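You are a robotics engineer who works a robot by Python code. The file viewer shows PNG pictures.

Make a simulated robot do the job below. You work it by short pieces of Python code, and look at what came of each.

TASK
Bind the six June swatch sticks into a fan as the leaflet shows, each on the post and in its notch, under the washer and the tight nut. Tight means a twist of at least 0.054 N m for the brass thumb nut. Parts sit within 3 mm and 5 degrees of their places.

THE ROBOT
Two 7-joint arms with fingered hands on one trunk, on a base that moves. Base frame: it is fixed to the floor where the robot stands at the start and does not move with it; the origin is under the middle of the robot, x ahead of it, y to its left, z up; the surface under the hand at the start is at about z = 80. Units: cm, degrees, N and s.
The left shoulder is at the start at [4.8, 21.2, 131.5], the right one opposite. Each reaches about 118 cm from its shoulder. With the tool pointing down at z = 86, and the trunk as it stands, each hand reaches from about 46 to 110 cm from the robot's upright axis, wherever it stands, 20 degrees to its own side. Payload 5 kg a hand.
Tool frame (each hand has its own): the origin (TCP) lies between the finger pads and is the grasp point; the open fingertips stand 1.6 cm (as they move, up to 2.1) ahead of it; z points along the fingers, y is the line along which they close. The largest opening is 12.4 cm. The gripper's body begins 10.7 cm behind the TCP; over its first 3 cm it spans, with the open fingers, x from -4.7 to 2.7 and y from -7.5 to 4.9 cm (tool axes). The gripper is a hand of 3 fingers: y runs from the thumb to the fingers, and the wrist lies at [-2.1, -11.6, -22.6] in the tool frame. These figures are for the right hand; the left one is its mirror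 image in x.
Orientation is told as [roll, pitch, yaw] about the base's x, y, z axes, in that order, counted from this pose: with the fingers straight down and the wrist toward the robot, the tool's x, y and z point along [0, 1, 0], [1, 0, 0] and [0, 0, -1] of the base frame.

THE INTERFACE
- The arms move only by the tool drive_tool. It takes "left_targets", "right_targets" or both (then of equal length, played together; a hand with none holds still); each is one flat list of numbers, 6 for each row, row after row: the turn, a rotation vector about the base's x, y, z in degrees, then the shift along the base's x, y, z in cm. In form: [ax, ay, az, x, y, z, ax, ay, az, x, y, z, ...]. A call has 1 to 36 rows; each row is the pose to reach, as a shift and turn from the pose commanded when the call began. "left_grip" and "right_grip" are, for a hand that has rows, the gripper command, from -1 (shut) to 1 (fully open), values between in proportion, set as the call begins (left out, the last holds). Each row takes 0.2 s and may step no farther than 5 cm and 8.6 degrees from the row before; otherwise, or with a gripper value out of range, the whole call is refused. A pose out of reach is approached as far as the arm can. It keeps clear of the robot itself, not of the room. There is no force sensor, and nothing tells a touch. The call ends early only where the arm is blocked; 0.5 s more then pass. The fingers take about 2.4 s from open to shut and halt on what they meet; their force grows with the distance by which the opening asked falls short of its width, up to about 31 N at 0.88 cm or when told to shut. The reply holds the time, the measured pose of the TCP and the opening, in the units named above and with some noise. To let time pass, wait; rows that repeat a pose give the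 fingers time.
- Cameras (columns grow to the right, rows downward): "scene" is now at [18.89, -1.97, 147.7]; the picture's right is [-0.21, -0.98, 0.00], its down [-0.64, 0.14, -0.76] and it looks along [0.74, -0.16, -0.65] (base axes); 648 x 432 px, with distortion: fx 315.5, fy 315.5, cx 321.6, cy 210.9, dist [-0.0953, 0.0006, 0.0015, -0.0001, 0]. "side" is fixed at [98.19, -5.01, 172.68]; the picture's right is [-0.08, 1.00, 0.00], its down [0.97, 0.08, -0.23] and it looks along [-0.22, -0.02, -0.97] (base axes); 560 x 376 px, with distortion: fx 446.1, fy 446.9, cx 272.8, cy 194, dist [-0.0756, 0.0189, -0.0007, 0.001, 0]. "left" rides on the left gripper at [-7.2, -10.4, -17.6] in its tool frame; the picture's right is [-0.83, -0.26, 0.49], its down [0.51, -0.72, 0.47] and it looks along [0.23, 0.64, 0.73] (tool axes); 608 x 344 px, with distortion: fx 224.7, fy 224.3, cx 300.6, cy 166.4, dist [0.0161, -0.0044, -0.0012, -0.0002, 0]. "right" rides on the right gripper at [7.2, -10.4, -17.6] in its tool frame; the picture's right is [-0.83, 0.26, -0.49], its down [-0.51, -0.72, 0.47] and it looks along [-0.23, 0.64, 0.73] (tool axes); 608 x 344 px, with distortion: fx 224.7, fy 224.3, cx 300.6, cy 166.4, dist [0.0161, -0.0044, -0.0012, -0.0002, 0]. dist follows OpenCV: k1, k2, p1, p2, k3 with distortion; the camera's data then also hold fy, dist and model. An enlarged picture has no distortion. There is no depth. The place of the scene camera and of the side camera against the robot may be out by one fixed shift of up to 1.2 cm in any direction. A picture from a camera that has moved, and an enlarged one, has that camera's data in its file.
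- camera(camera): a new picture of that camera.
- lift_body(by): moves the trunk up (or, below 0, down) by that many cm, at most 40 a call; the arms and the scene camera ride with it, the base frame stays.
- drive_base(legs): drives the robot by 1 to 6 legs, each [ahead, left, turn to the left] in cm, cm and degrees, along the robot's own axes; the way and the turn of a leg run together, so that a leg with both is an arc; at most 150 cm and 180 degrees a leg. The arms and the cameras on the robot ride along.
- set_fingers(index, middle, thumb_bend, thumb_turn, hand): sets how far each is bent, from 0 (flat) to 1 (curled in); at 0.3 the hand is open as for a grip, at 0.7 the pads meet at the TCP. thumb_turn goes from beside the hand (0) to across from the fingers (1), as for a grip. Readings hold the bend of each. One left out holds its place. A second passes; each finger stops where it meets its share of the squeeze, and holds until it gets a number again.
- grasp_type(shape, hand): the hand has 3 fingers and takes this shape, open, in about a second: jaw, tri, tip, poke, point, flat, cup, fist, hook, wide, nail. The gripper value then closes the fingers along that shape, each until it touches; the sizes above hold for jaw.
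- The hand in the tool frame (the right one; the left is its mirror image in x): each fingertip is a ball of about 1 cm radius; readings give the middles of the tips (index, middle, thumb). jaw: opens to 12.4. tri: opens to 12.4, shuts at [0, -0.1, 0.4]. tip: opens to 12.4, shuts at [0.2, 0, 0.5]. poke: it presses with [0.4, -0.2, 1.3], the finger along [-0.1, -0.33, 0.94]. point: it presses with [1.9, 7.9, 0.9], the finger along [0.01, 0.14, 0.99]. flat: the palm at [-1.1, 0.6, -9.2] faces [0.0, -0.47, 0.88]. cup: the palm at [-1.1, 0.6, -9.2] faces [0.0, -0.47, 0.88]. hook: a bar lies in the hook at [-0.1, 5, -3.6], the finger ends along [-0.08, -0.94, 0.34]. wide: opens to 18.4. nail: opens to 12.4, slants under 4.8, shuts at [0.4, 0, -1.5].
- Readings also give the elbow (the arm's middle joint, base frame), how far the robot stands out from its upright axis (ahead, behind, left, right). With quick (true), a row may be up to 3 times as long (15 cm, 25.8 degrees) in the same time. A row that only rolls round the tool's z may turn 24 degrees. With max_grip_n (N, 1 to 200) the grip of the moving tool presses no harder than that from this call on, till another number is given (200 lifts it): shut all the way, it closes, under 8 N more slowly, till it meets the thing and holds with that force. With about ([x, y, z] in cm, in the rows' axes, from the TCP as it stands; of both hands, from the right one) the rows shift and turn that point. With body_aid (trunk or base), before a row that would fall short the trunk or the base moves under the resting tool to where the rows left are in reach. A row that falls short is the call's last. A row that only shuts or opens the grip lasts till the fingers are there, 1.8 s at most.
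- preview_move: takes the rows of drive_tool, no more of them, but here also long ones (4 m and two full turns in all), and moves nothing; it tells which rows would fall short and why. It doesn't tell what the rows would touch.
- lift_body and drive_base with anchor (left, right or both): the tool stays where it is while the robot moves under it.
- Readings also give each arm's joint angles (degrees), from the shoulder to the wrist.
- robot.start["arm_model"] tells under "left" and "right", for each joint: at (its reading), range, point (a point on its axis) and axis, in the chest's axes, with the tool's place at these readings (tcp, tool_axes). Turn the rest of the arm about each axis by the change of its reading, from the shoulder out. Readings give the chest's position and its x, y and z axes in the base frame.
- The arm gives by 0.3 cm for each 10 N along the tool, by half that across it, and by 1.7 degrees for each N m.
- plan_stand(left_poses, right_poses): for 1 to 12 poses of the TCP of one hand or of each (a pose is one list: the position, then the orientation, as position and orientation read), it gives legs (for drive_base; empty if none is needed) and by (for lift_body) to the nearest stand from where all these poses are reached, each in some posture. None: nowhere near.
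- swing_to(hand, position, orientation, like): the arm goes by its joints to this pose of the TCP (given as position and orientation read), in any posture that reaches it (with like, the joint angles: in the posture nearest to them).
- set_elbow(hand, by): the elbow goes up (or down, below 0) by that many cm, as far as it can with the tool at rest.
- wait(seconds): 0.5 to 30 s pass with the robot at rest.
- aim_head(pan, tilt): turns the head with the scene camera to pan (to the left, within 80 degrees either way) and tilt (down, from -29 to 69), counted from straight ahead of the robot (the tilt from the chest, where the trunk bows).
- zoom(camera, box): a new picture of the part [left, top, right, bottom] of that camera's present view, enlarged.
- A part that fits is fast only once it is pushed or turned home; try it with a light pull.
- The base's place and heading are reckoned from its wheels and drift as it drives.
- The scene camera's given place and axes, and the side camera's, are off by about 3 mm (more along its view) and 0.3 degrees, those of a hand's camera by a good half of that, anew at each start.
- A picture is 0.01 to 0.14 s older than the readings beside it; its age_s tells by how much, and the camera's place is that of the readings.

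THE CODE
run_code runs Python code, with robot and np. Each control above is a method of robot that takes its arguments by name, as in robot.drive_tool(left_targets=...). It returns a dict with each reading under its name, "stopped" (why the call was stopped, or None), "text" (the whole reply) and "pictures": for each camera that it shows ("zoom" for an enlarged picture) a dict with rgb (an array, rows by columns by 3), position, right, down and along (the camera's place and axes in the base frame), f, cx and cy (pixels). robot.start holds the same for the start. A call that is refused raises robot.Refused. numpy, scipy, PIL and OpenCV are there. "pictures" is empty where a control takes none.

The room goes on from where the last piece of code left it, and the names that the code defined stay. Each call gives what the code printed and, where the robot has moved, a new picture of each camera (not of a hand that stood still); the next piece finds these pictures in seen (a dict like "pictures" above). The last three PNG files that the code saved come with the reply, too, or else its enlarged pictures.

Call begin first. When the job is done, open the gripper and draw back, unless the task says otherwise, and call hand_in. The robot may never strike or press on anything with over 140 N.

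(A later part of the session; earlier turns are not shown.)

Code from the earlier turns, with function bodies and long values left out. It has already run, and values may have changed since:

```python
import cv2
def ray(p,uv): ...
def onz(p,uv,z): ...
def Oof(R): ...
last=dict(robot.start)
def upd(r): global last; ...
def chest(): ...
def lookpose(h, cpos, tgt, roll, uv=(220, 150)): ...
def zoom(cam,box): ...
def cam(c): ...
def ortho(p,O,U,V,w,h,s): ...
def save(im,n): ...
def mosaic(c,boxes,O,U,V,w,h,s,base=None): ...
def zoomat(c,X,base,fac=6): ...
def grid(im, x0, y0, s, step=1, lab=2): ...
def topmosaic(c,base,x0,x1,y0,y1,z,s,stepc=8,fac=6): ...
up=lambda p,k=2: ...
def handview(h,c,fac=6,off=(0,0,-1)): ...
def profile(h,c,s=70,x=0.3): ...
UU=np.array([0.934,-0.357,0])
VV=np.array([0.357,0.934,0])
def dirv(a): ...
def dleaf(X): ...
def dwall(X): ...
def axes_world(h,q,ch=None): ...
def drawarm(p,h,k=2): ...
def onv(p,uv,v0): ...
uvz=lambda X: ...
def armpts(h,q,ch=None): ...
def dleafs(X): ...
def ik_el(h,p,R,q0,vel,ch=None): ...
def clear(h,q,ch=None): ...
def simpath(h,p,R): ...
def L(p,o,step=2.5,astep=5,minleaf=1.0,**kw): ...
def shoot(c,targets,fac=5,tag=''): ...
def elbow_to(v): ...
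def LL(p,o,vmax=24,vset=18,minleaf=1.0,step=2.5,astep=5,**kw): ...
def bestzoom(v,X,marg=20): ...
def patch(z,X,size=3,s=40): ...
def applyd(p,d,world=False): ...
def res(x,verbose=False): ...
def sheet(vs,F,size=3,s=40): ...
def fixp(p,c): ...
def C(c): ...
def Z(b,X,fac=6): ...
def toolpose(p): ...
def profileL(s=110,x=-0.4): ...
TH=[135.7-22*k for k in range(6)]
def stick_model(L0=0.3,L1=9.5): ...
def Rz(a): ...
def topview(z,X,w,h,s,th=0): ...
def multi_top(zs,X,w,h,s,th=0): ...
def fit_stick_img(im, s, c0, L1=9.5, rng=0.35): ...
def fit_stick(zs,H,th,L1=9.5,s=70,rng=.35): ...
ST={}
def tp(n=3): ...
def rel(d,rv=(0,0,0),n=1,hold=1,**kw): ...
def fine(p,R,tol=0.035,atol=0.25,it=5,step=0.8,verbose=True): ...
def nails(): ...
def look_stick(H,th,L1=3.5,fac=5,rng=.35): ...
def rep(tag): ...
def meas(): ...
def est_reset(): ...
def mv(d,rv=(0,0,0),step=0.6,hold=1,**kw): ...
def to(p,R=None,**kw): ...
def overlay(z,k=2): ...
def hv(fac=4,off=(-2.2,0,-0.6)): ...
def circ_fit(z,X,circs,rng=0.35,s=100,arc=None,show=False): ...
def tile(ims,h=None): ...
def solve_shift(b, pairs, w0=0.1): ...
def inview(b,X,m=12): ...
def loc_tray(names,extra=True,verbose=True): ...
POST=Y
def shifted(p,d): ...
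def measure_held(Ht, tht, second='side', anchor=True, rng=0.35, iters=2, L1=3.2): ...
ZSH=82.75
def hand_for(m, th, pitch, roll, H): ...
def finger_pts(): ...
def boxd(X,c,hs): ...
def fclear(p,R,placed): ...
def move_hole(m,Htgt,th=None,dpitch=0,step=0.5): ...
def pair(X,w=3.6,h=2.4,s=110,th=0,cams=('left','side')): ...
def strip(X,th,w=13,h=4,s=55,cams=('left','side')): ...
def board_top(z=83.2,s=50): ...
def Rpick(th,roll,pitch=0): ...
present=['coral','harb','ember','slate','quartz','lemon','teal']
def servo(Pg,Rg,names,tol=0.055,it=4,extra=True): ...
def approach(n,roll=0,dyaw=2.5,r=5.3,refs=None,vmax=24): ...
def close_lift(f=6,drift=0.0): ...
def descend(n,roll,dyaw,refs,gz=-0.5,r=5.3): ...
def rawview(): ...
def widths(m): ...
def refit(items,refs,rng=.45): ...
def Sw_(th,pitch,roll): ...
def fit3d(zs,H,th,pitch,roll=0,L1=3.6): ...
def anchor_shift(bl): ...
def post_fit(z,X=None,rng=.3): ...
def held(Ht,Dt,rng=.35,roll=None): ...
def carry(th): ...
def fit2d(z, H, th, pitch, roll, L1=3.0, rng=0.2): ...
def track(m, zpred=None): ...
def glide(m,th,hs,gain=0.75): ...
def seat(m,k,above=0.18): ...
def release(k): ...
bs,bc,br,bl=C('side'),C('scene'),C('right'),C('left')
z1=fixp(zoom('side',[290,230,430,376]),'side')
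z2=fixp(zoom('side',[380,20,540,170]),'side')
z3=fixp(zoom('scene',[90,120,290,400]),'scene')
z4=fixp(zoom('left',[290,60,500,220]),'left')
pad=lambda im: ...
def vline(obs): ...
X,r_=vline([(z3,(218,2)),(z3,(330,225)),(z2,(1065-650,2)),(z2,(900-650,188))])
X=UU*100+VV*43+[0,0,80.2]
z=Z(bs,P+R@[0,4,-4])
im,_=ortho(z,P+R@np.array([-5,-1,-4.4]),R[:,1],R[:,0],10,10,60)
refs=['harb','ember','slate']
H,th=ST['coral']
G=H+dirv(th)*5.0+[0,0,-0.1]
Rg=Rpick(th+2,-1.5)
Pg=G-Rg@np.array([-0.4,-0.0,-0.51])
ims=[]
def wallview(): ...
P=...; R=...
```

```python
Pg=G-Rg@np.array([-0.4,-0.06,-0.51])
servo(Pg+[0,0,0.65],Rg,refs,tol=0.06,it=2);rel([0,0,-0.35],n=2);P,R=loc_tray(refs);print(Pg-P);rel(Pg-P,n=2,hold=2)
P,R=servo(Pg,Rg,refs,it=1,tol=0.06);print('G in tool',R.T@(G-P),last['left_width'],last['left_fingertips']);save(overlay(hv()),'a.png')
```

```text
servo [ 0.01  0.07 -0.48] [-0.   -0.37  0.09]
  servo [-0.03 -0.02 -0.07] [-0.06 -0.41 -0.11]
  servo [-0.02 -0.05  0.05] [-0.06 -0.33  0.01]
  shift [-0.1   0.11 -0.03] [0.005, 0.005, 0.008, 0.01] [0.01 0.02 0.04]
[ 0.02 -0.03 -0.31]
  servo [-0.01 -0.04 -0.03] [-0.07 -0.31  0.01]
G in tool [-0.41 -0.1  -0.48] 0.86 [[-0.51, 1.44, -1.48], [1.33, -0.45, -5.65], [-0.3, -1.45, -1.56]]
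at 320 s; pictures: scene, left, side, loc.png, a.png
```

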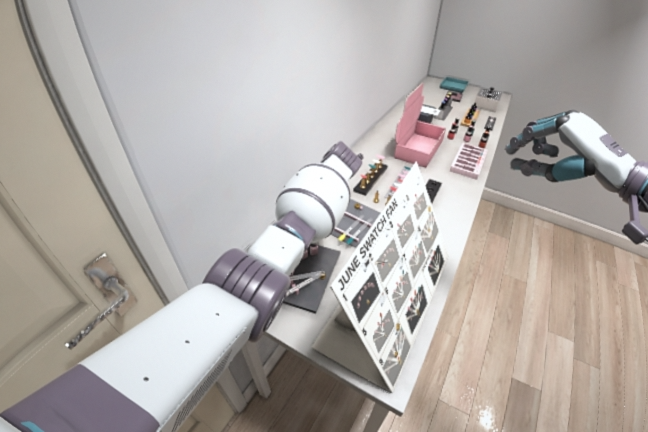

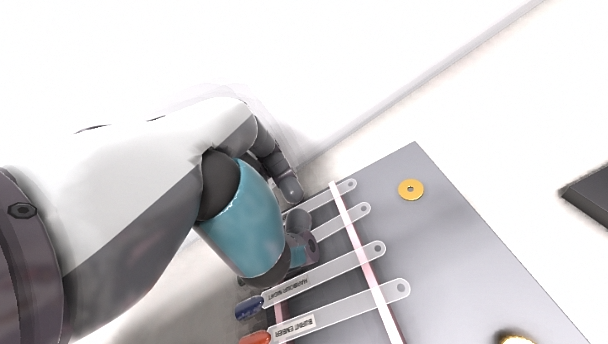

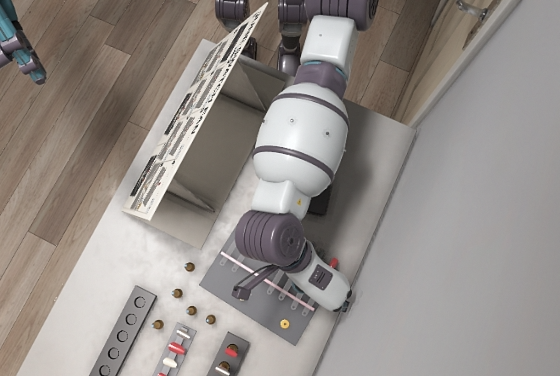

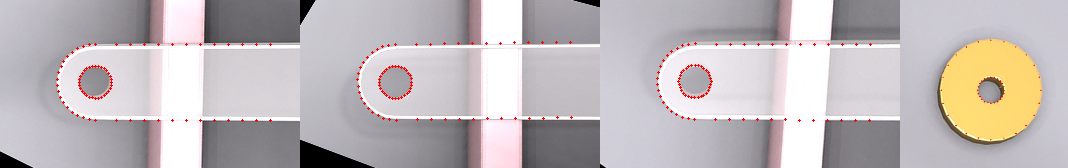

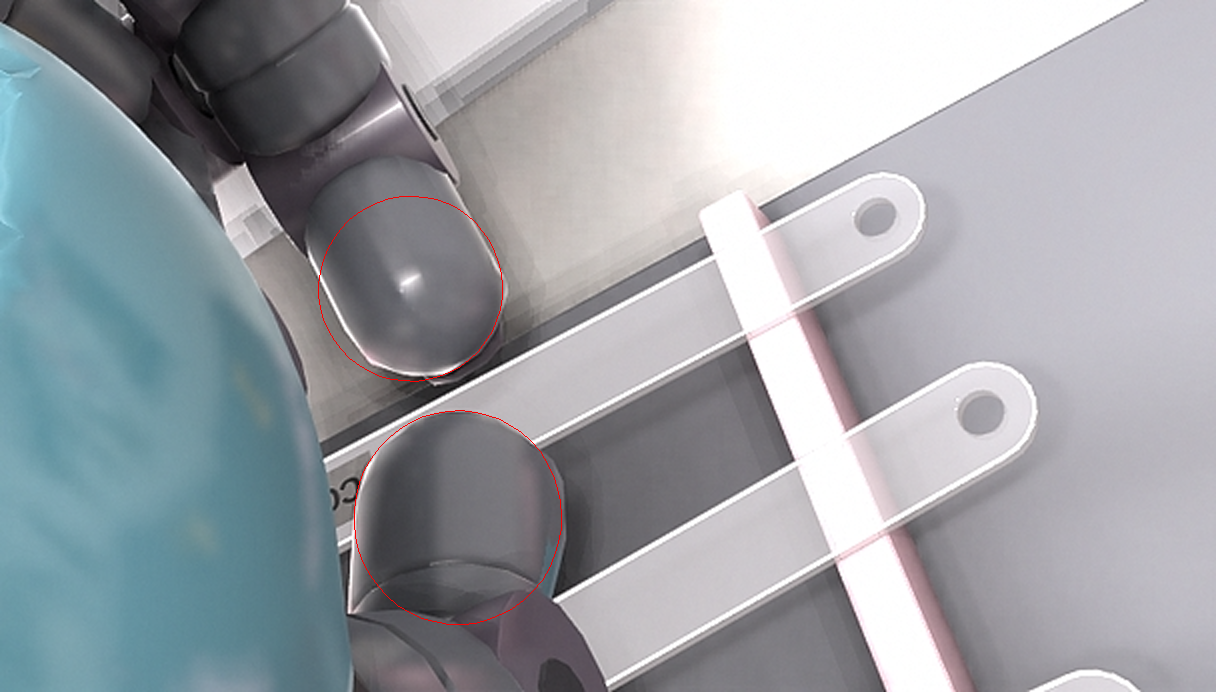

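```python
rel([0,0,-0.04],hold=2);close_lift(5,-0.8)
```

```text
0.32 [[-0.61, 1.14, -1.43], [1.39, -0.3, -6.89], [-0.32, -1.28, -1.5]]
0.32 [[-0.61, 1.14, -1.43], [1.39, -0.3, -6.89], [-0.32, -1.28, -1.5]]
at 325 s; pictures: scene, left, side, a.png
```

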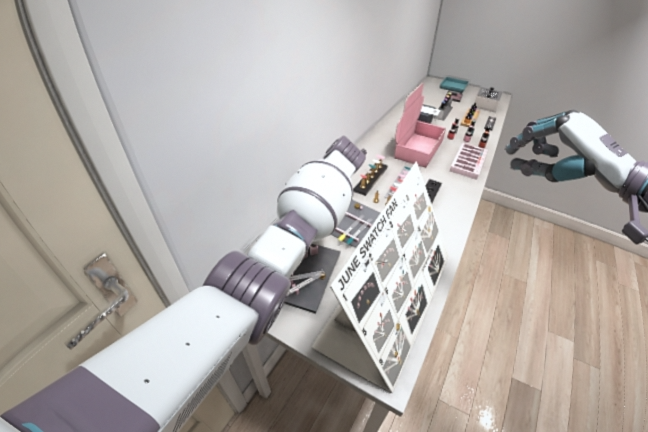

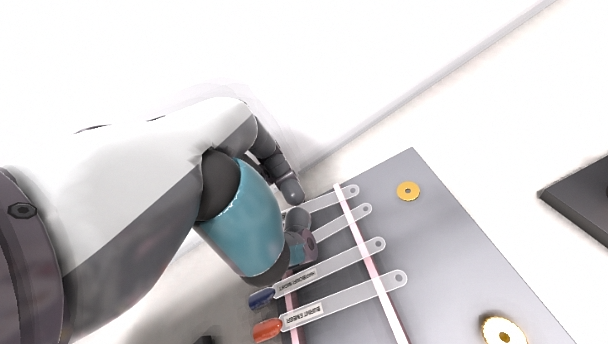

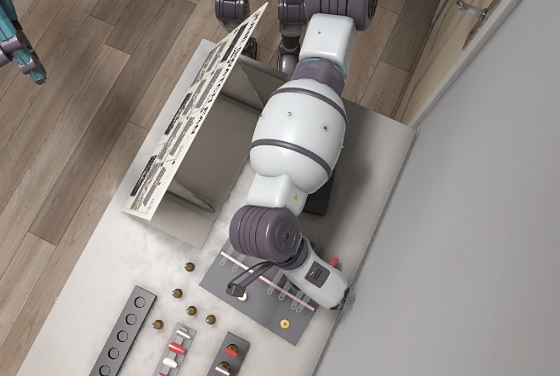

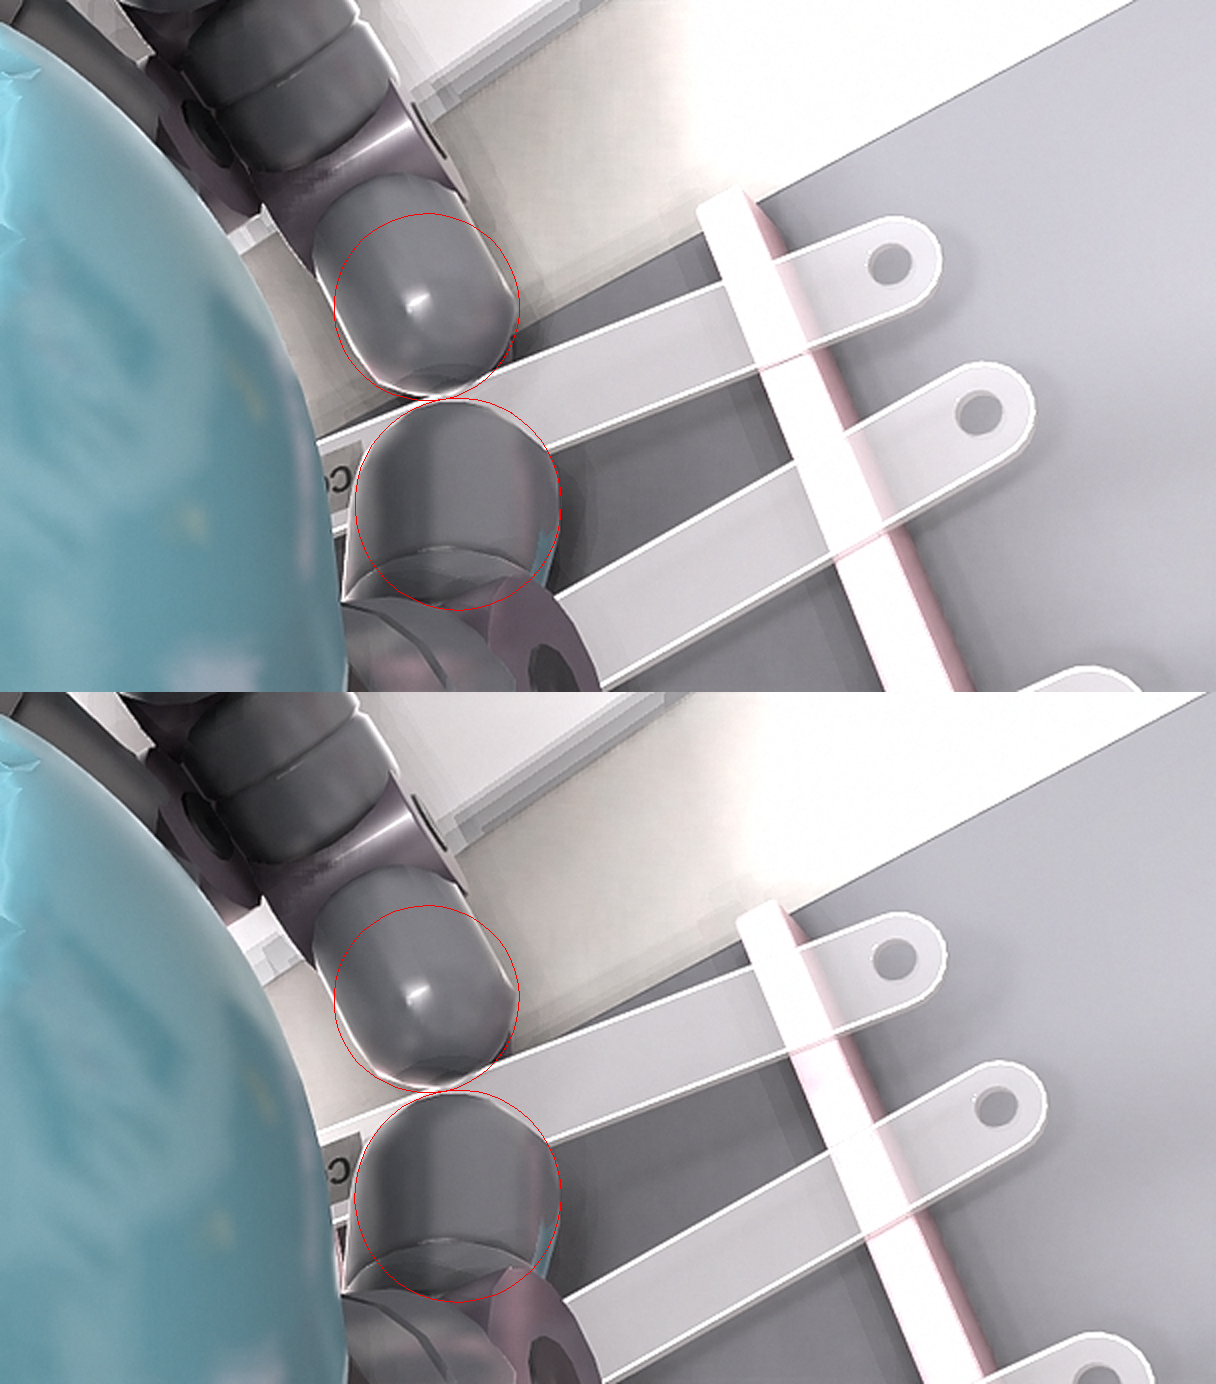

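```python
present.remove('coral');carry(TH[2]+6)
m=held(np.array([-5.35,-0.8,-0.65]),np.array([.99,0.14,0]),rng=.5)
```

```text
left [81.23, -0.05, 90.11] [0.0, 0.3, 38.0] w 0.29 q [52.3, 10.0, -25.0, 93.4, -9.5, -100.8, 55.0] elb [34.71, 12.76, 93.97] stopped None t 328.5
   clear (5.7, 11.6, 8.2, array([27.9, 24.5, 94.1])) chest [4.12, -15.06, 132.53]
   elbow -1.8 [28.36 19.34 92.49]
   elbow -1.9 [21.87 18.91 88.89]
left [68.57, 1.06, 87.45] [0.4, -0.3, 7.6] w 0.3 q [34.3, 15.8, -17.9, 115.4, 2.8, -91.8, 28.5] elb [21.86, 18.36, 88.16] stopped None t 333.3
   clear (3.5, 11.4, 8.6, array([14. , 24.7, 88.1])) chest [4.3, -15.04, 132.52]
  hole-post [-0.64  0.44  2.46] dir 90.0 pitch 8.0 roll 2.2 sc 117 psc 109 shift [-0.04  0.09 -0.01] tool [-5.33 -0.66  0.05] [ 0.98  0.14 -0.13]
at 334 s; pictures: scene, left, side, fit.png
```

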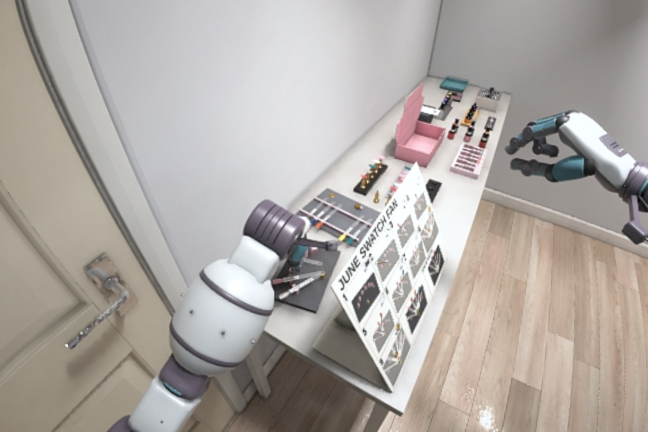

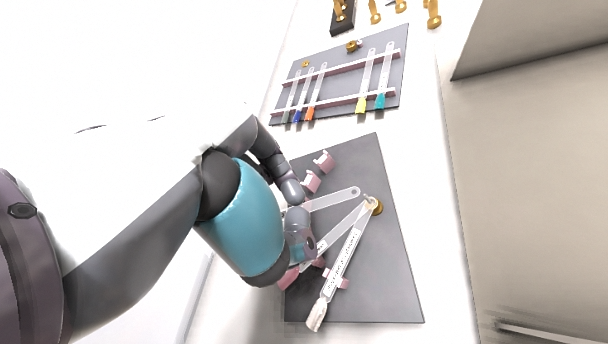

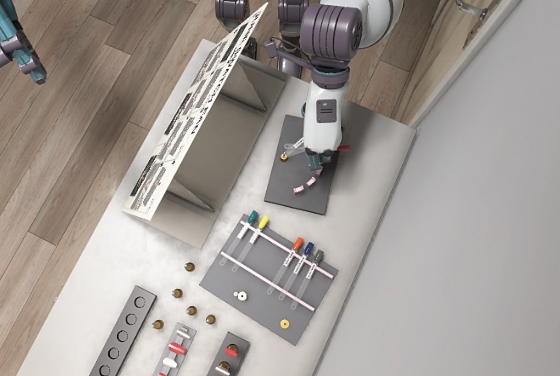

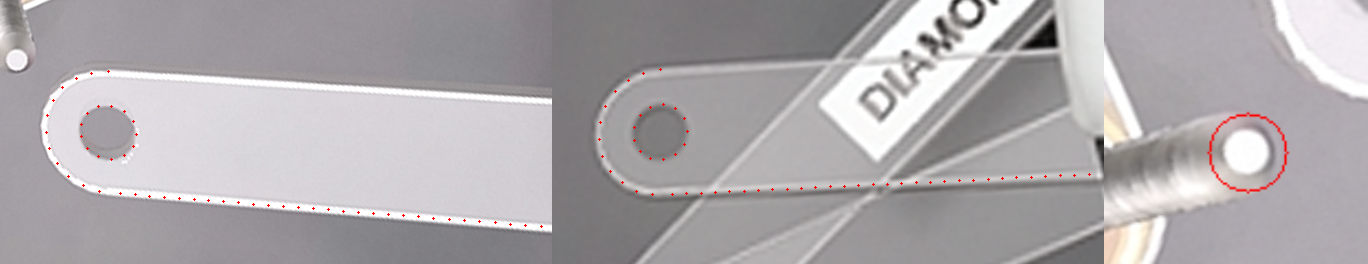

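```python
def plan_place(m,k,pitch=1.0,roll=0):
    for h in (0.2,0.4,0.6):
        p,R=hand_for(m,TH[k],pitch,roll,np.r_[POST[:2],ZSH+.2*(k+1)+h]);print(h,Oof(R),fclear(p,R,k))
    p,R=hand_for(m,TH[k],pitch,roll,POST+[0,0,2.2]);L(p,R,step=0.7,astep=2);upd(robot.wait(seconds=0.5))
    return held(m['Ht'],m['Dt'],rng=.3)
m=plan_place(m,2)
```

```text
0.2 [-6.68  0.92  9.51] (array([0.86, 1.08, 1.62, 0.29, 0.65, 2.3 ]), array([1.11, 0.29]))
0.4 [-6.68  0.92  9.51] (array([1.05, 1.22, 1.67, 0.34, 0.75, 2.33]), array([1.3 , 0.49]))
0.6 [-6.68  0.92  9.51] (array([1.25, 1.37, 1.74, 0.48, 0.84, 2.39]), array([1.5 , 0.69]))
left [68.92, 0.75, 86.48] [-6.7, 1.2, 9.3] w 0.3 q [33.0, 14.3, -14.1, 114.2, 7.3, -89.1, 30.0] elb [21.14, 17.0, 87.7] stopped None t 334.9
   clear (5.1, 11.7, 8.0, array([13.5, 23.5, 87.6])) chest [4.27, -14.99, 132.52]
  hole-post [-0.07  0.08  2.29] dir 91.6 pitch 1.1 roll 3.2 sc 108 psc 133 shift [-0.07  0.05 -0.03] tool [-5.34 -0.69 -0.03] [ 0.98  0.13 -0.14]
at 335 s; pictures: scene, left, side, fit.png
```

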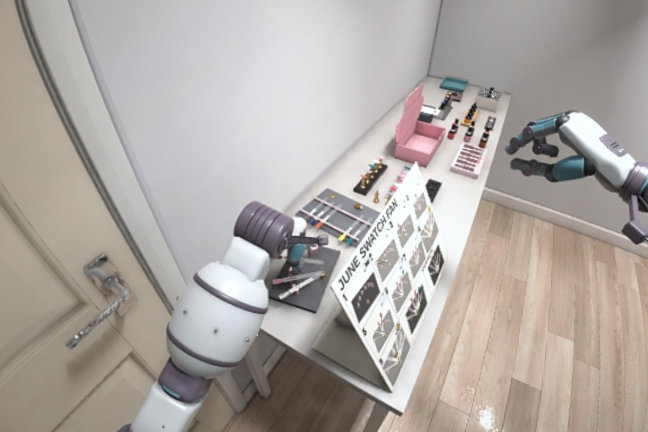

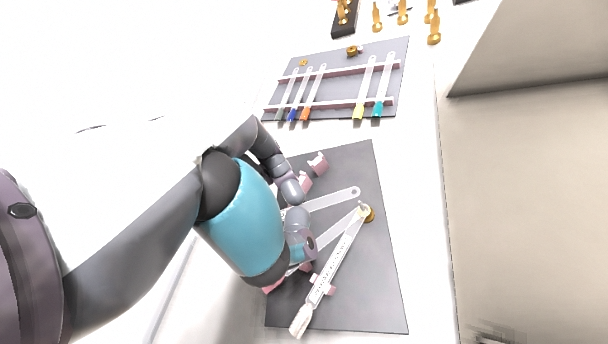

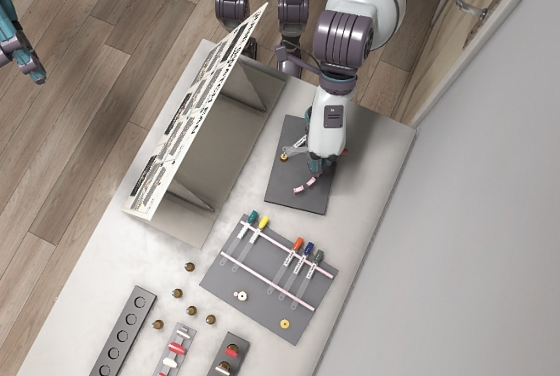

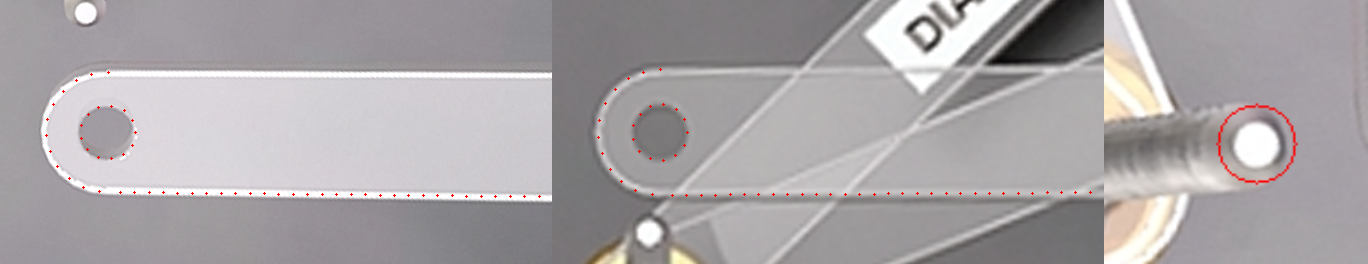

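```python
m['Ht']=np.array([-5.335,-0.675,0.0]);m=glide(m,TH[2],[1.6,1.15,0.8,0.55,0.36])
```

```text
hole-post [-0.14 -0.03  1.6 ] dir 91.0 slip [-0.03 -0.03  0.  ] sc 65 44
  hole-post [ 0.01 -0.11  1.17] dir 92.0 slip [-0.03 -0.03  0.  ] sc 65 43
  hole-post [-0.01  0.08  0.8 ] dir 92.0 slip [-0.03 -0.03  0.  ] sc 64 40
  hole-post [ 0.01 -0.01  0.5 ] dir 91.9 slip [-0.03 -0.03  0.  ] sc 67 41
  hole-post [-0.01  0.03  0.39] dir 91.9 slip [-0.03 -0.03  0.  ] sc 64 45
at 339 s; pictures: scene, left, side, fit.png
```

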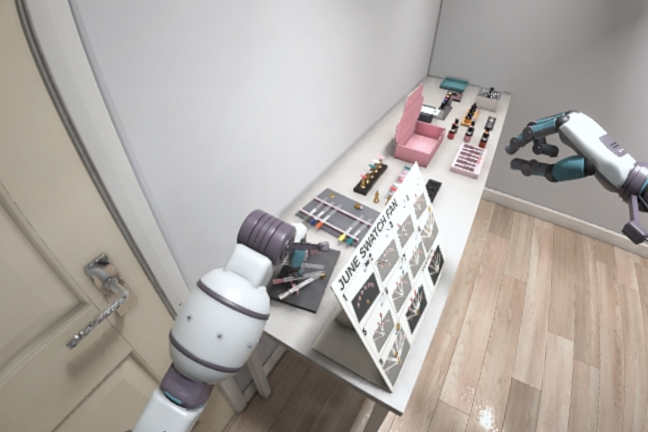

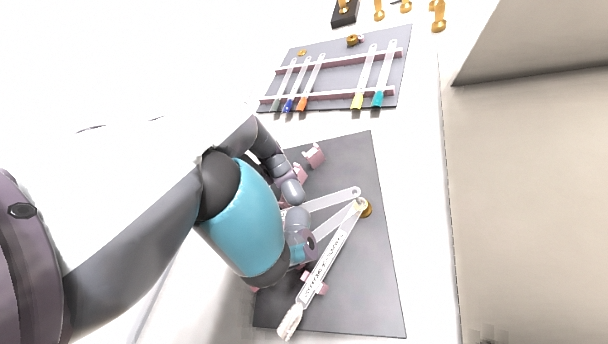

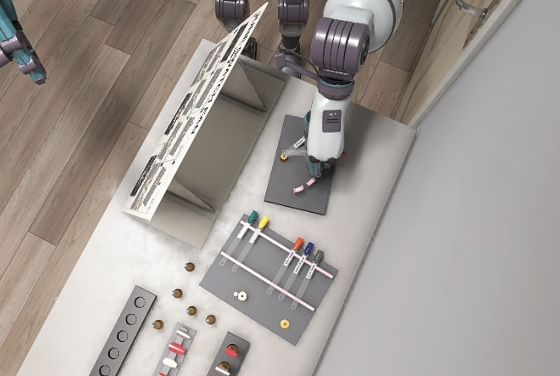

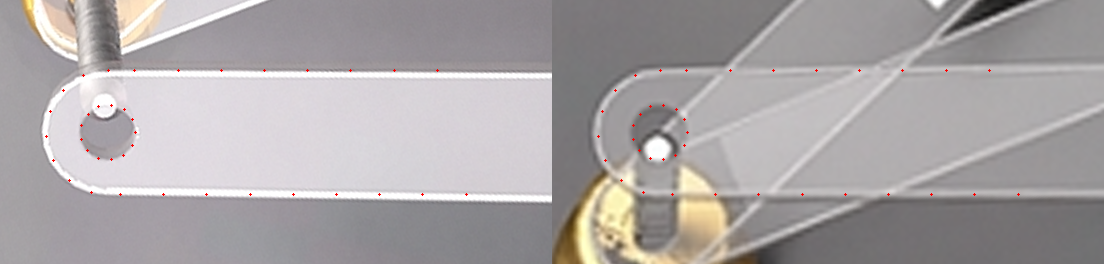

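```python
m=glide(m,TH[2],[0.05,-0.25,-0.55,-0.85],gain=0.7);print(fclear(m['P'],m['R'],2))
```

```text
hole-post [-0.01 -0.06  0.03] dir 91.5 slip [-0.04  0.01  0.  ] sc 65 46
  hole-post [-0.04  0.05 -0.26] dir 91.4 slip [-0.04  0.01  0.  ] sc 63 45
  hole-post [-0.04 -0.01 -0.5 ] dir 91.3 slip [-0.04 -0.05  0.01] sc 69 51
  hole-post [-0.04  0.05 -0.84] dir 91.6 slip [-0.04 -0.05  0.01] sc 68 48
(array([1.13, 1.37, 1.76, 0.54, 1.04, 2.59]), array([1.38, 0.58]))
at 342 s; pictures: scene, left, side, fit.png
```

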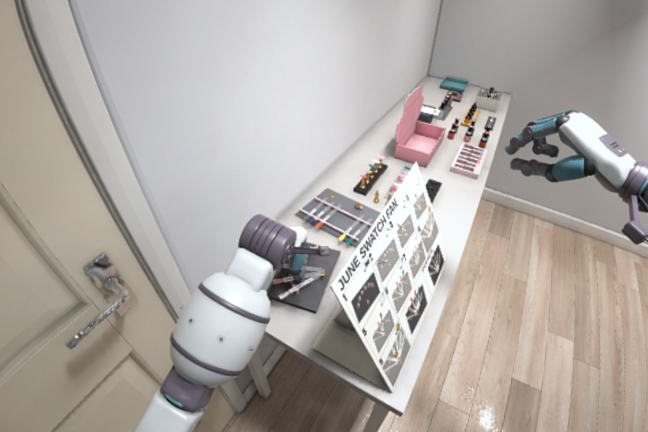

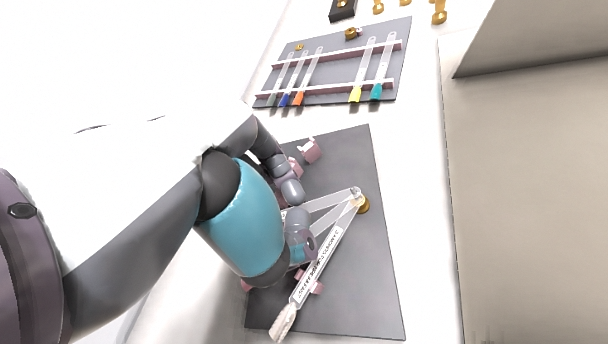

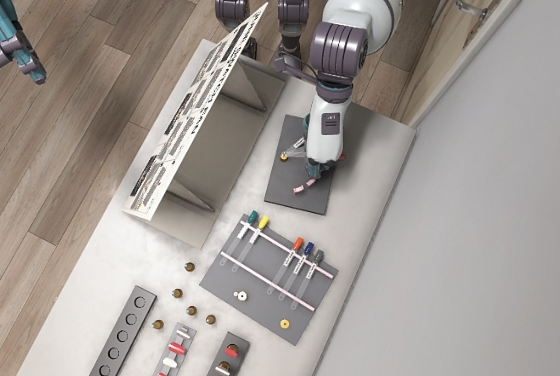

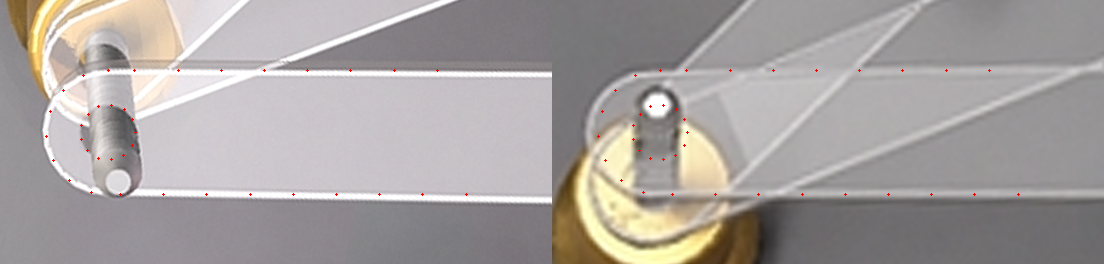

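```python
m=seat(m,2,0.12);release(2)
LL([72,6,92],[0,0,15]);b=C('left');z=Z(b,np.r_[POST[:2],83]+dirv(100)*5,2.6);save(up(z),'b.png')
LL([81,0,91],[0,0,38]);LL([92,-2,87],[0,0,62],vmax=26,vset=22)
refit({'ember':ST['ember']},['harb','lemon','teal']);save(up(z),'b.png')
```

```text
hole-post [ 0.    0.2  -1.51] dir 90.5 slip [-0.03 -0.06  0.  ] sc 56 58
(array([0.48, 0.76, 1.41, 0.07, 0.7 , 2.43]), array([ 0.77, -0.06])) [[-0.65, 1.09, -1.33], [1.28, -0.29, -6.91], [-0.34, -1.34, -1.56]]
0.92 [[-0.5, 1.49, -1.36], [1.3, -0.55, -5.69], [-0.1, -1.54, -1.76]]
left [72.06, 6.13, 91.96] [-0.2, -0.3, 14.9] w 0.92 q [39.9, 16.7, -14.0, 113.1, 3.5, -96.6, 30.5] elb [25.82, 18.88, 90.24] stopped None t 349.5
   clear (9.3, 8.7, 5.5, array([17.3, 27.1, 90.1])) chest [4.19, -14.98, 132.52]
   elbow -2.2 [19.   20.7  88.33]
   elbow -1.4 [23.56 20.66 90.13]
left [80.86, 0.04, 90.94] [0.1, -0.2, 38.1] w 0.92 q [51.9, 8.5, -23.3, 94.3, -11.7, -101.4, 53.2] elb [34.96, 11.76, 93.58] stopped None t 353.8
   clear (5.2, 12.7, 9.4, array([28.3, 23.4, 93.7])) chest [4.19, -15.03, 132.37]
left [92.14, -2.11, 86.88] [0.2, -0.2, 62.1] w 0.92 q [66.5, -1.4, -23.4, 58.9, -20.6, -97.2, 76.3] elb [44.01, 3.47, 101.94] stopped None t 355.9
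   clear (3.1, 16.2, 14.6, array([ 39.6,  18.8, 102.2])) chest [4.3, -15.11, 132.57]
  shift [ 0.    0.1  -0.05] [0.015, 0.005, 0.004, 0.017] [0.01 0.01 0.03]
ember [97.39 -5.76 81.92] 152.9 [-0.01 -0.01  0.  ] 99
at 356 s; pictures: scene, left, side, a.png, loc.png, b.png
```

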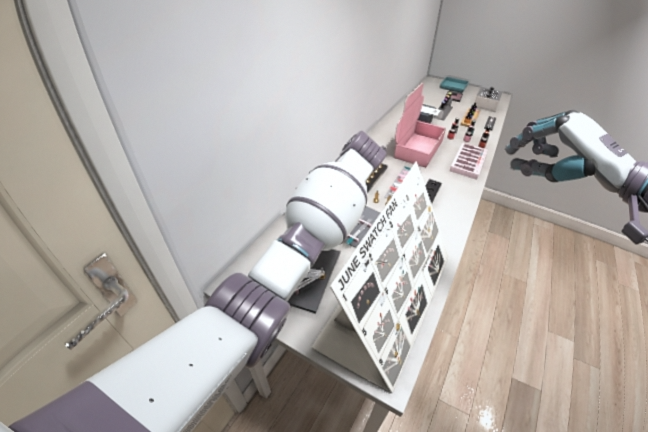

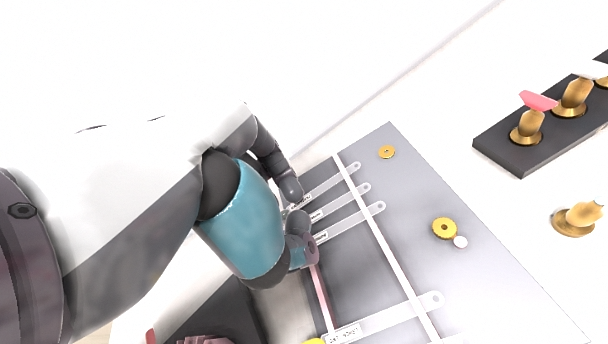

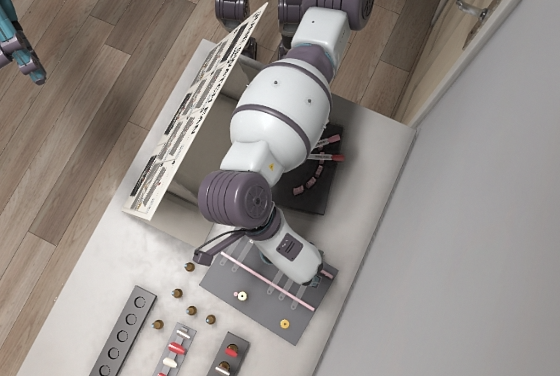

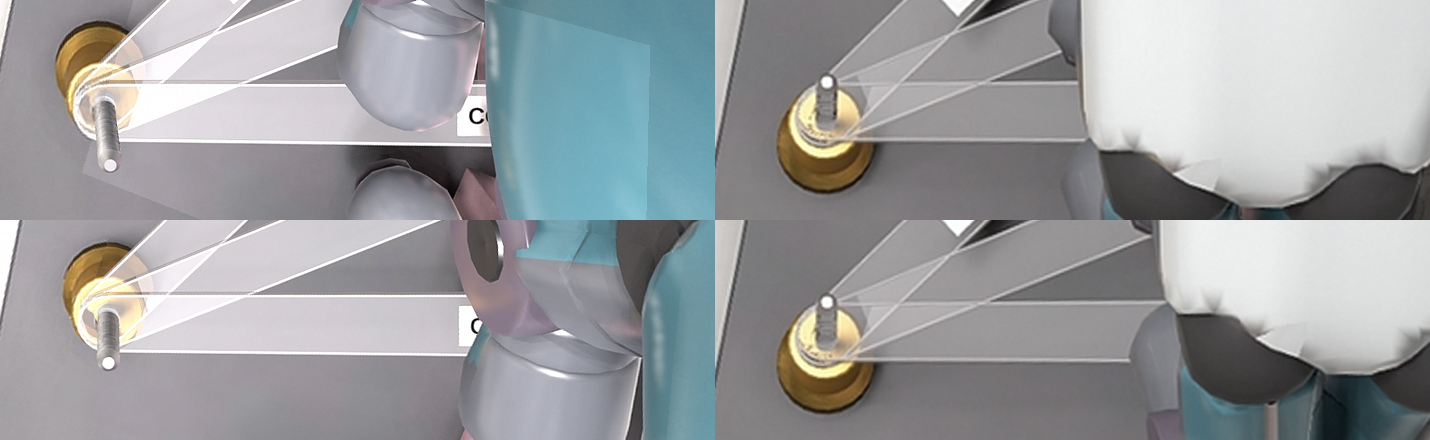

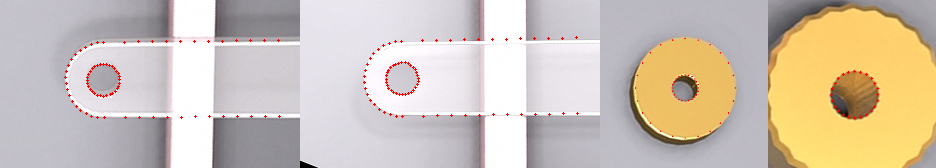

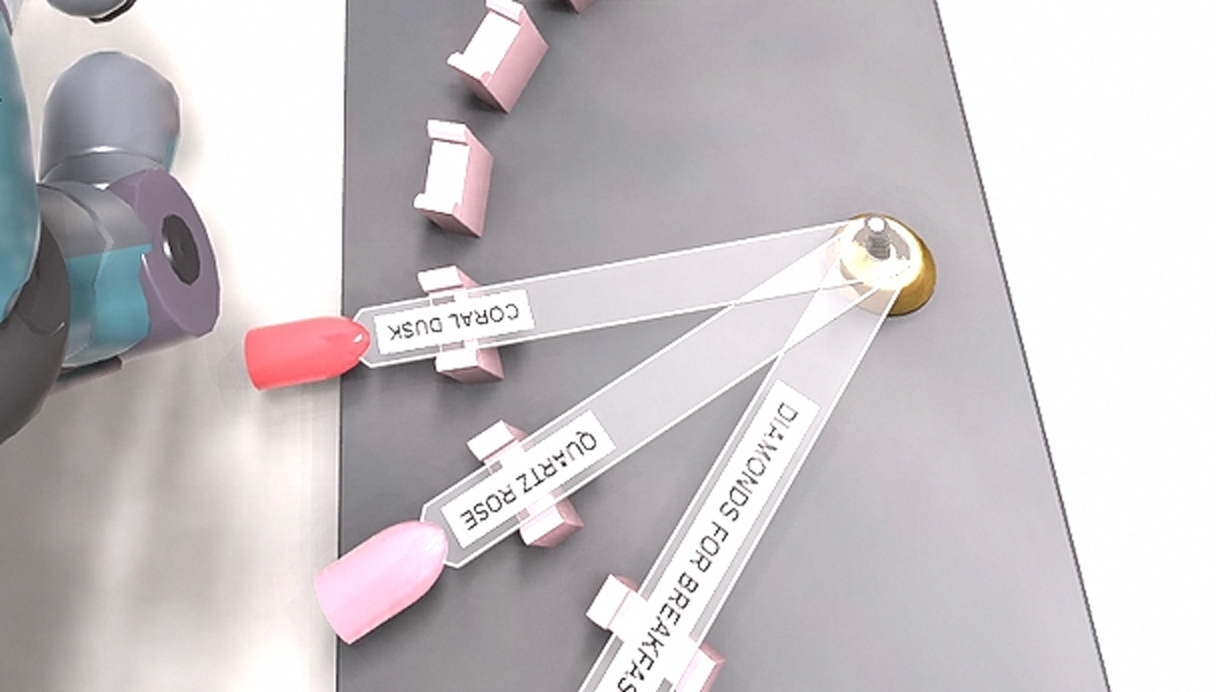

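```python
def descend(n,roll,dyaw,refs,gz=-0.5,r=5.3,gy=-0.11):
    H,th=ST[n];G=H+dirv(th)*r+[0,0,-0.1];Rg=Rpick(th+dyaw,roll);Pg=G-Rg@np.array([-0.4,gy,gz])
    L(Pg+[0,0,1.6],Rg,step=1,minleaf=0.8)
    servo(Pg+[0,0,0.8],Rg,refs,tol=0.07,it=2)
    rel([0,0,-0.5],n=3,hold=1)
    P,R=loc_tray(refs,verbose=False);print('  mid',Pg-P);rel(Pg-P,n=2,hold=2)
    P,R=servo(Pg,Rg,refs,it=1,tol=0.06);print('  G in tool',R.T@(G-P),last['left_width'],last['left_fingertips'],clear('left',last['left_joint angles']))
    save(overlay(hv()),'a.png');return Pg,Rg
rel([0,0,0],left_grip=-0.875);rel([0,0,0]);print(last['left_width'],nails())
if np.array(last['left_elbow'])@VV<21: elbow_to(22.5)
refs=['harb','ember','lemon','teal']
Pg,Rg=descend('ember',-2,3,refs,gz=-0.52,r=5.2,gy=-0.05)
```

```text
0.82 (array([-0.38, -0.1 , -0.58]), np.float64(1.5299999999999998))
   elbow 1.4 [ 39.13  22.32 103.16]
left [92.39, -3.18, 82.6] [0.2, -1.7, 65.7] w 0.82 q [69.3, 0.1, -33.4, 51.3, -13.5, -95.5, 87.2] elb [45.05, 3.96, 103.39] stopped None t 359.4
   clear (3.1, 16.2, 14.2, array([ 40.5,  19.9, 103.7])) chest [4.29, -15.1, 132.52]
  servo [ 0.16 -0.03 -0.45] [ 0.13 -0.31  0.22]
  servo [-0.11  0.1  -0.16] [-0.04 -0.06  0.21]
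  servo [-0.06 -0.08 -0.03] [ 0.1  -0.06  0.1 ]
  mid [ 0.07 -0.07 -0.26]
  servo [-0.    0.08 -0.02] [0.2  0.03 0.16]
  servo [-0.    0.06 -0.01] [0.2  0.03 0.16]
  G in tool [-0.38  0.   -0.51] 0.83 [[-0.46, 1.48, -1.4], [1.3, -0.55, -5.69], [-0.29, -1.49, -1.63]] (3.1, 16.5, 14.5, array([ 40.5,  19.6, 103.6]))
at 364 s; pictures: scene, left, side, loc.png, a.png
```

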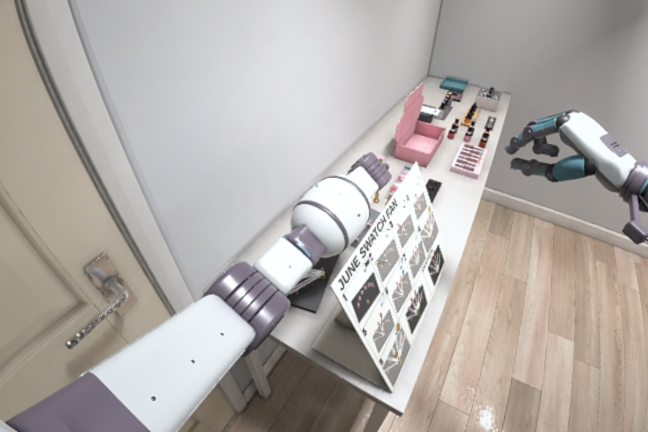

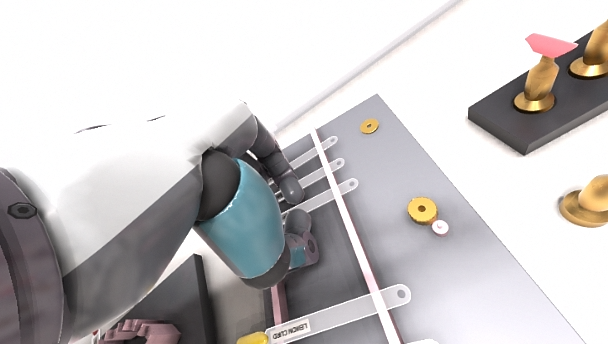

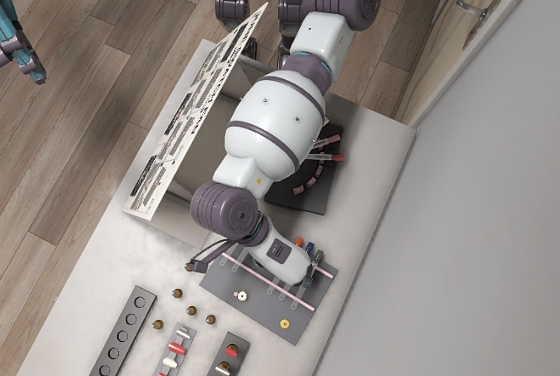

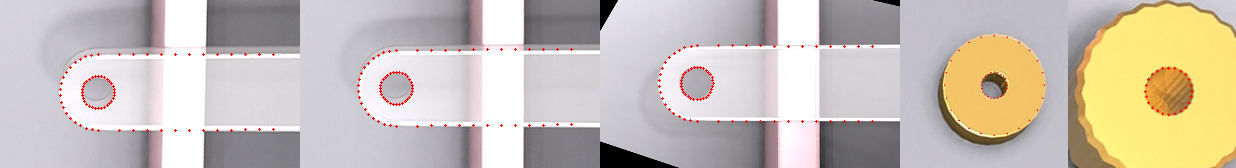

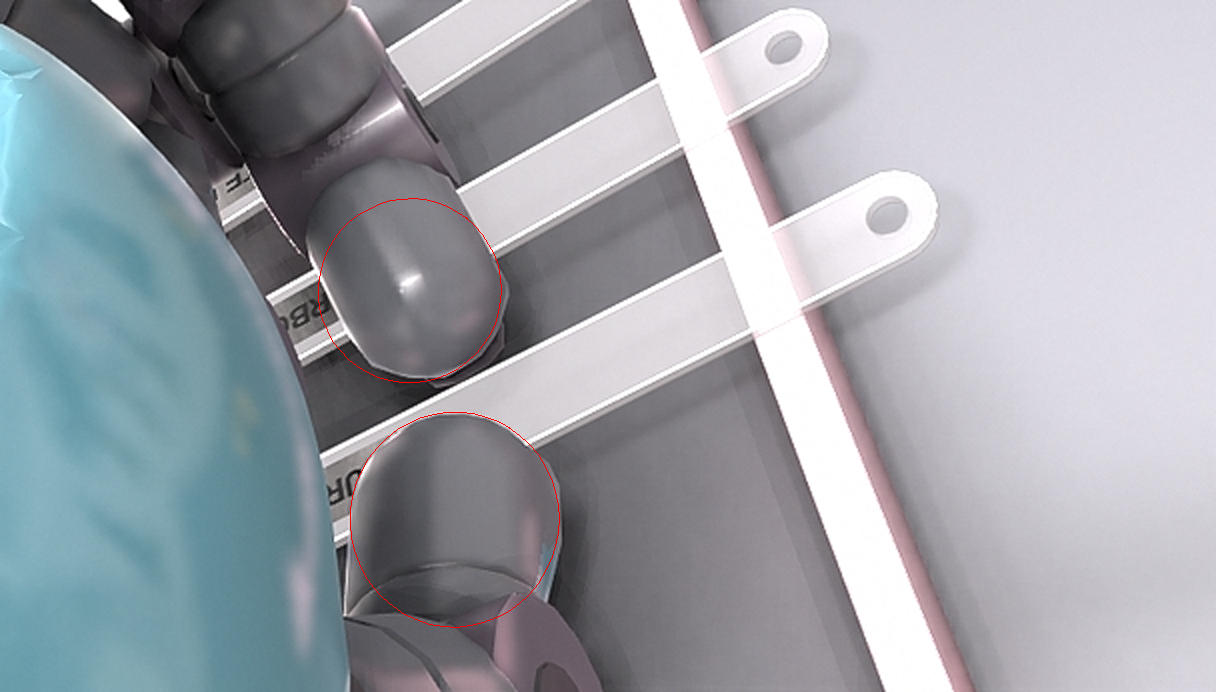

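```python
close_lift(5,0.3)
```

```text
0.0 [[-0.57, 0.73, -1.48], [1.15, -0.41, -6.14], [-0.3, -0.9, -1.74]]
0.0 [[-0.57, 0.73, -1.48], [1.21, -0.43, -6.9], [-0.3, -0.9, -1.74]]
at 368 s; pictures: scene, left, side, a.png
```

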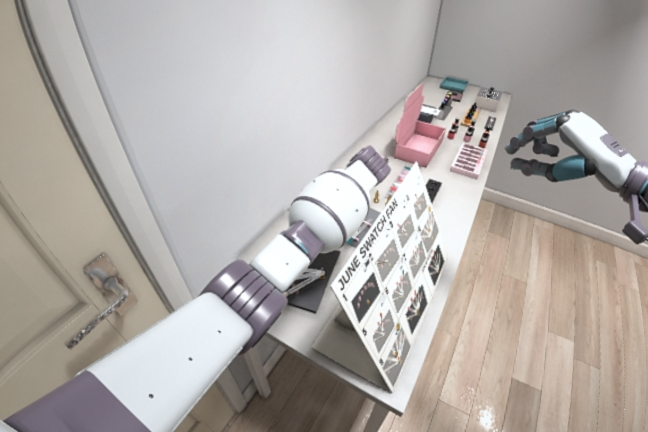

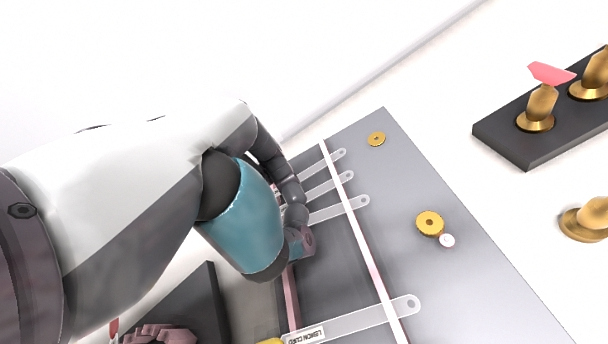

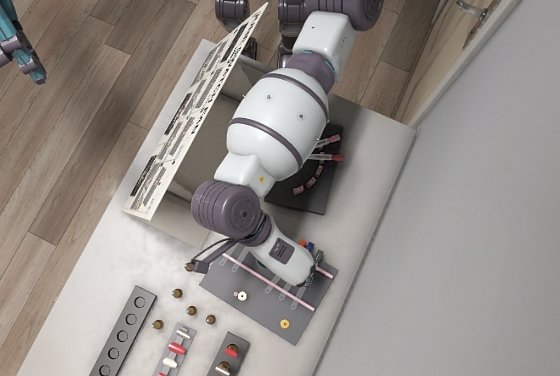

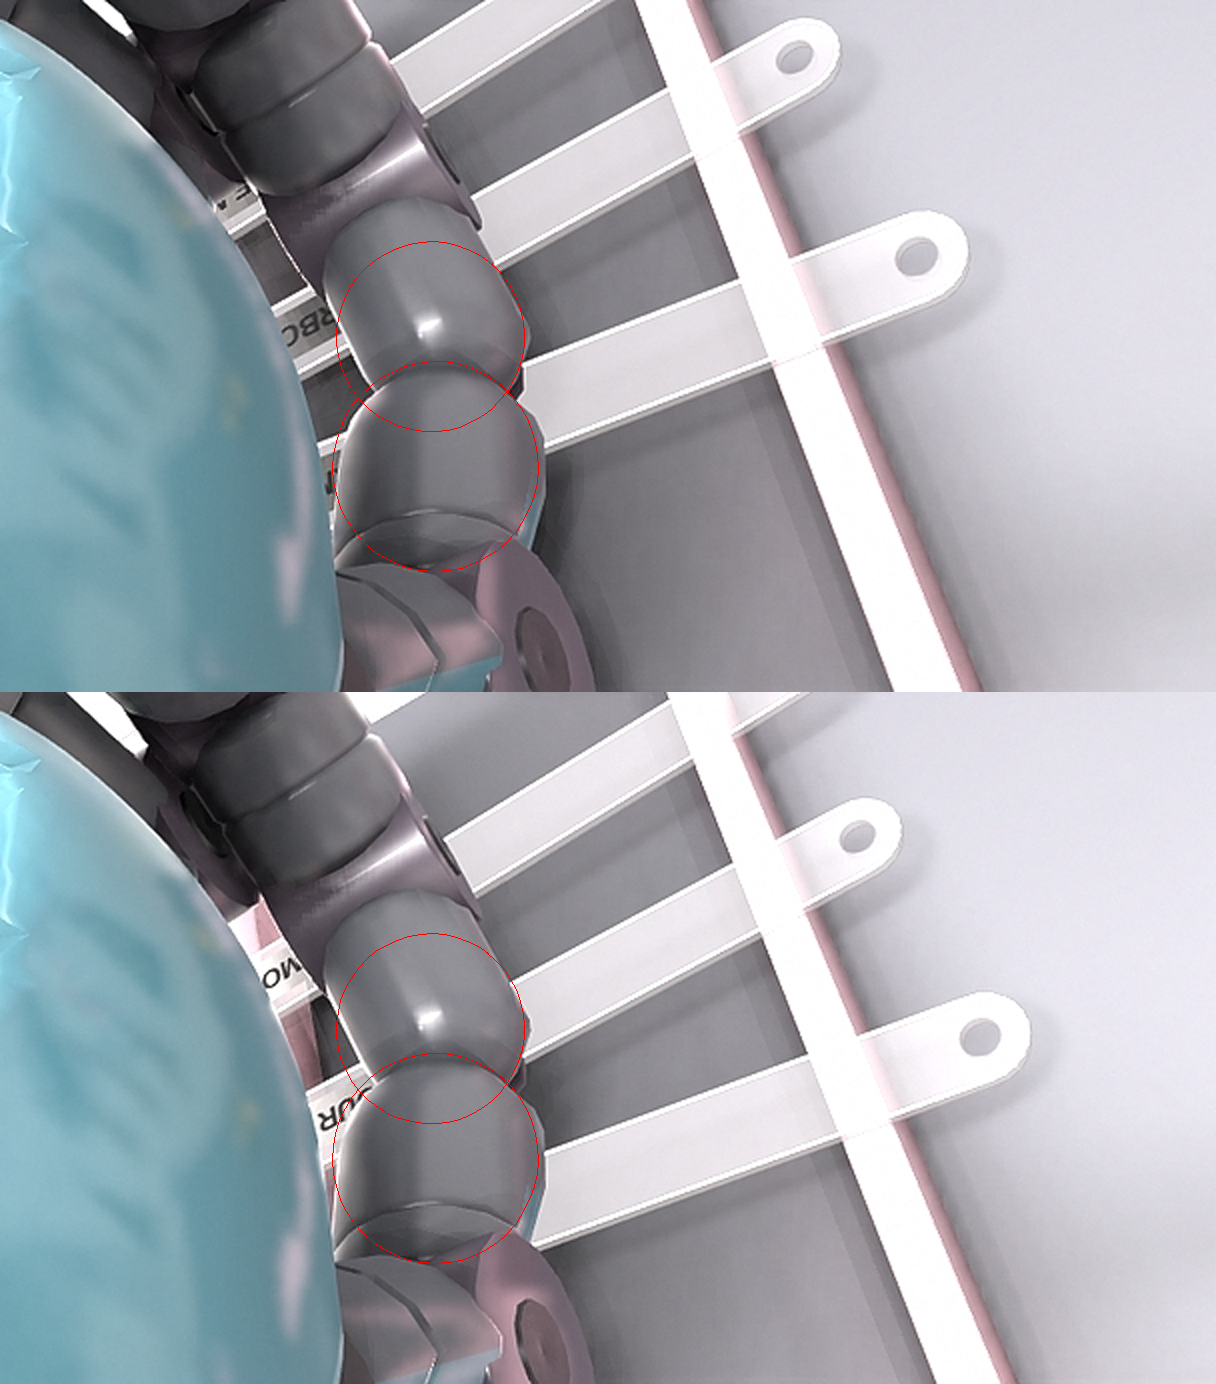

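```python
rel([0,0,1.5],n=2);upd(robot.drive_tool(left_targets=[0]*6,left_grip=-0.85));upd(robot.wait(seconds=0.5));print(last['left_width'],last['left_fingertips'])
L([93,0,86.5],[0,0,62],step=1.5,astep=3)
H,th=ST['ember'];G=H+dirv(th)*5.2
refit({'ember':(G-dirv(147)*5.2,147),'harb':ST['harb'],'slate':ST['slate']},['lemon','teal'],rng=.5)
for r_ in (4.5,5.3,6):
    G=ST['ember'][0]+dirv(ST['ember'][1])*r_;print(r_,(ST['harb'][0]-G)@dirv(ST['harb'][1]-90))
```

```text
0.9 [[-0.54, 1.37, -1.44], [1.1, -0.35, -5.71], [-0.26, -1.48, -1.67]]
left [92.99, -0.02, 86.41] [0.0, 0.0, 62.1] w 0.9 q [69.5, 4.0, -32.2, 57.1, -10.1, -96.7, 80.8] elb [44.93, 7.24, 103.44] stopped None t 371.2
   clear (6.4, 12.9, 11.1, array([ 39.4,  23.1, 103.9])) chest [4.27, -15.09, 132.54]
  shift [-0.02  0.11  0.1 ] [0.006, 0.003] [0.02 0.01 0.05]
ember [97.21 -6.12 81.92] 146.9 [0.08 0.11 0.  ] 100
harb [98.34 -3.24 81.92] 153.9 [-0.01  0.09  0.  ] 99
slate [100.03  -0.76  81.92] 156.4 [-0.03 -0.    0.  ] 99
4.5 2.542251018677819
5.3 2.4454492921728055
6 2.360747781480915
at 371 s; pictures: scene, left, side, loc.png, b.png
```

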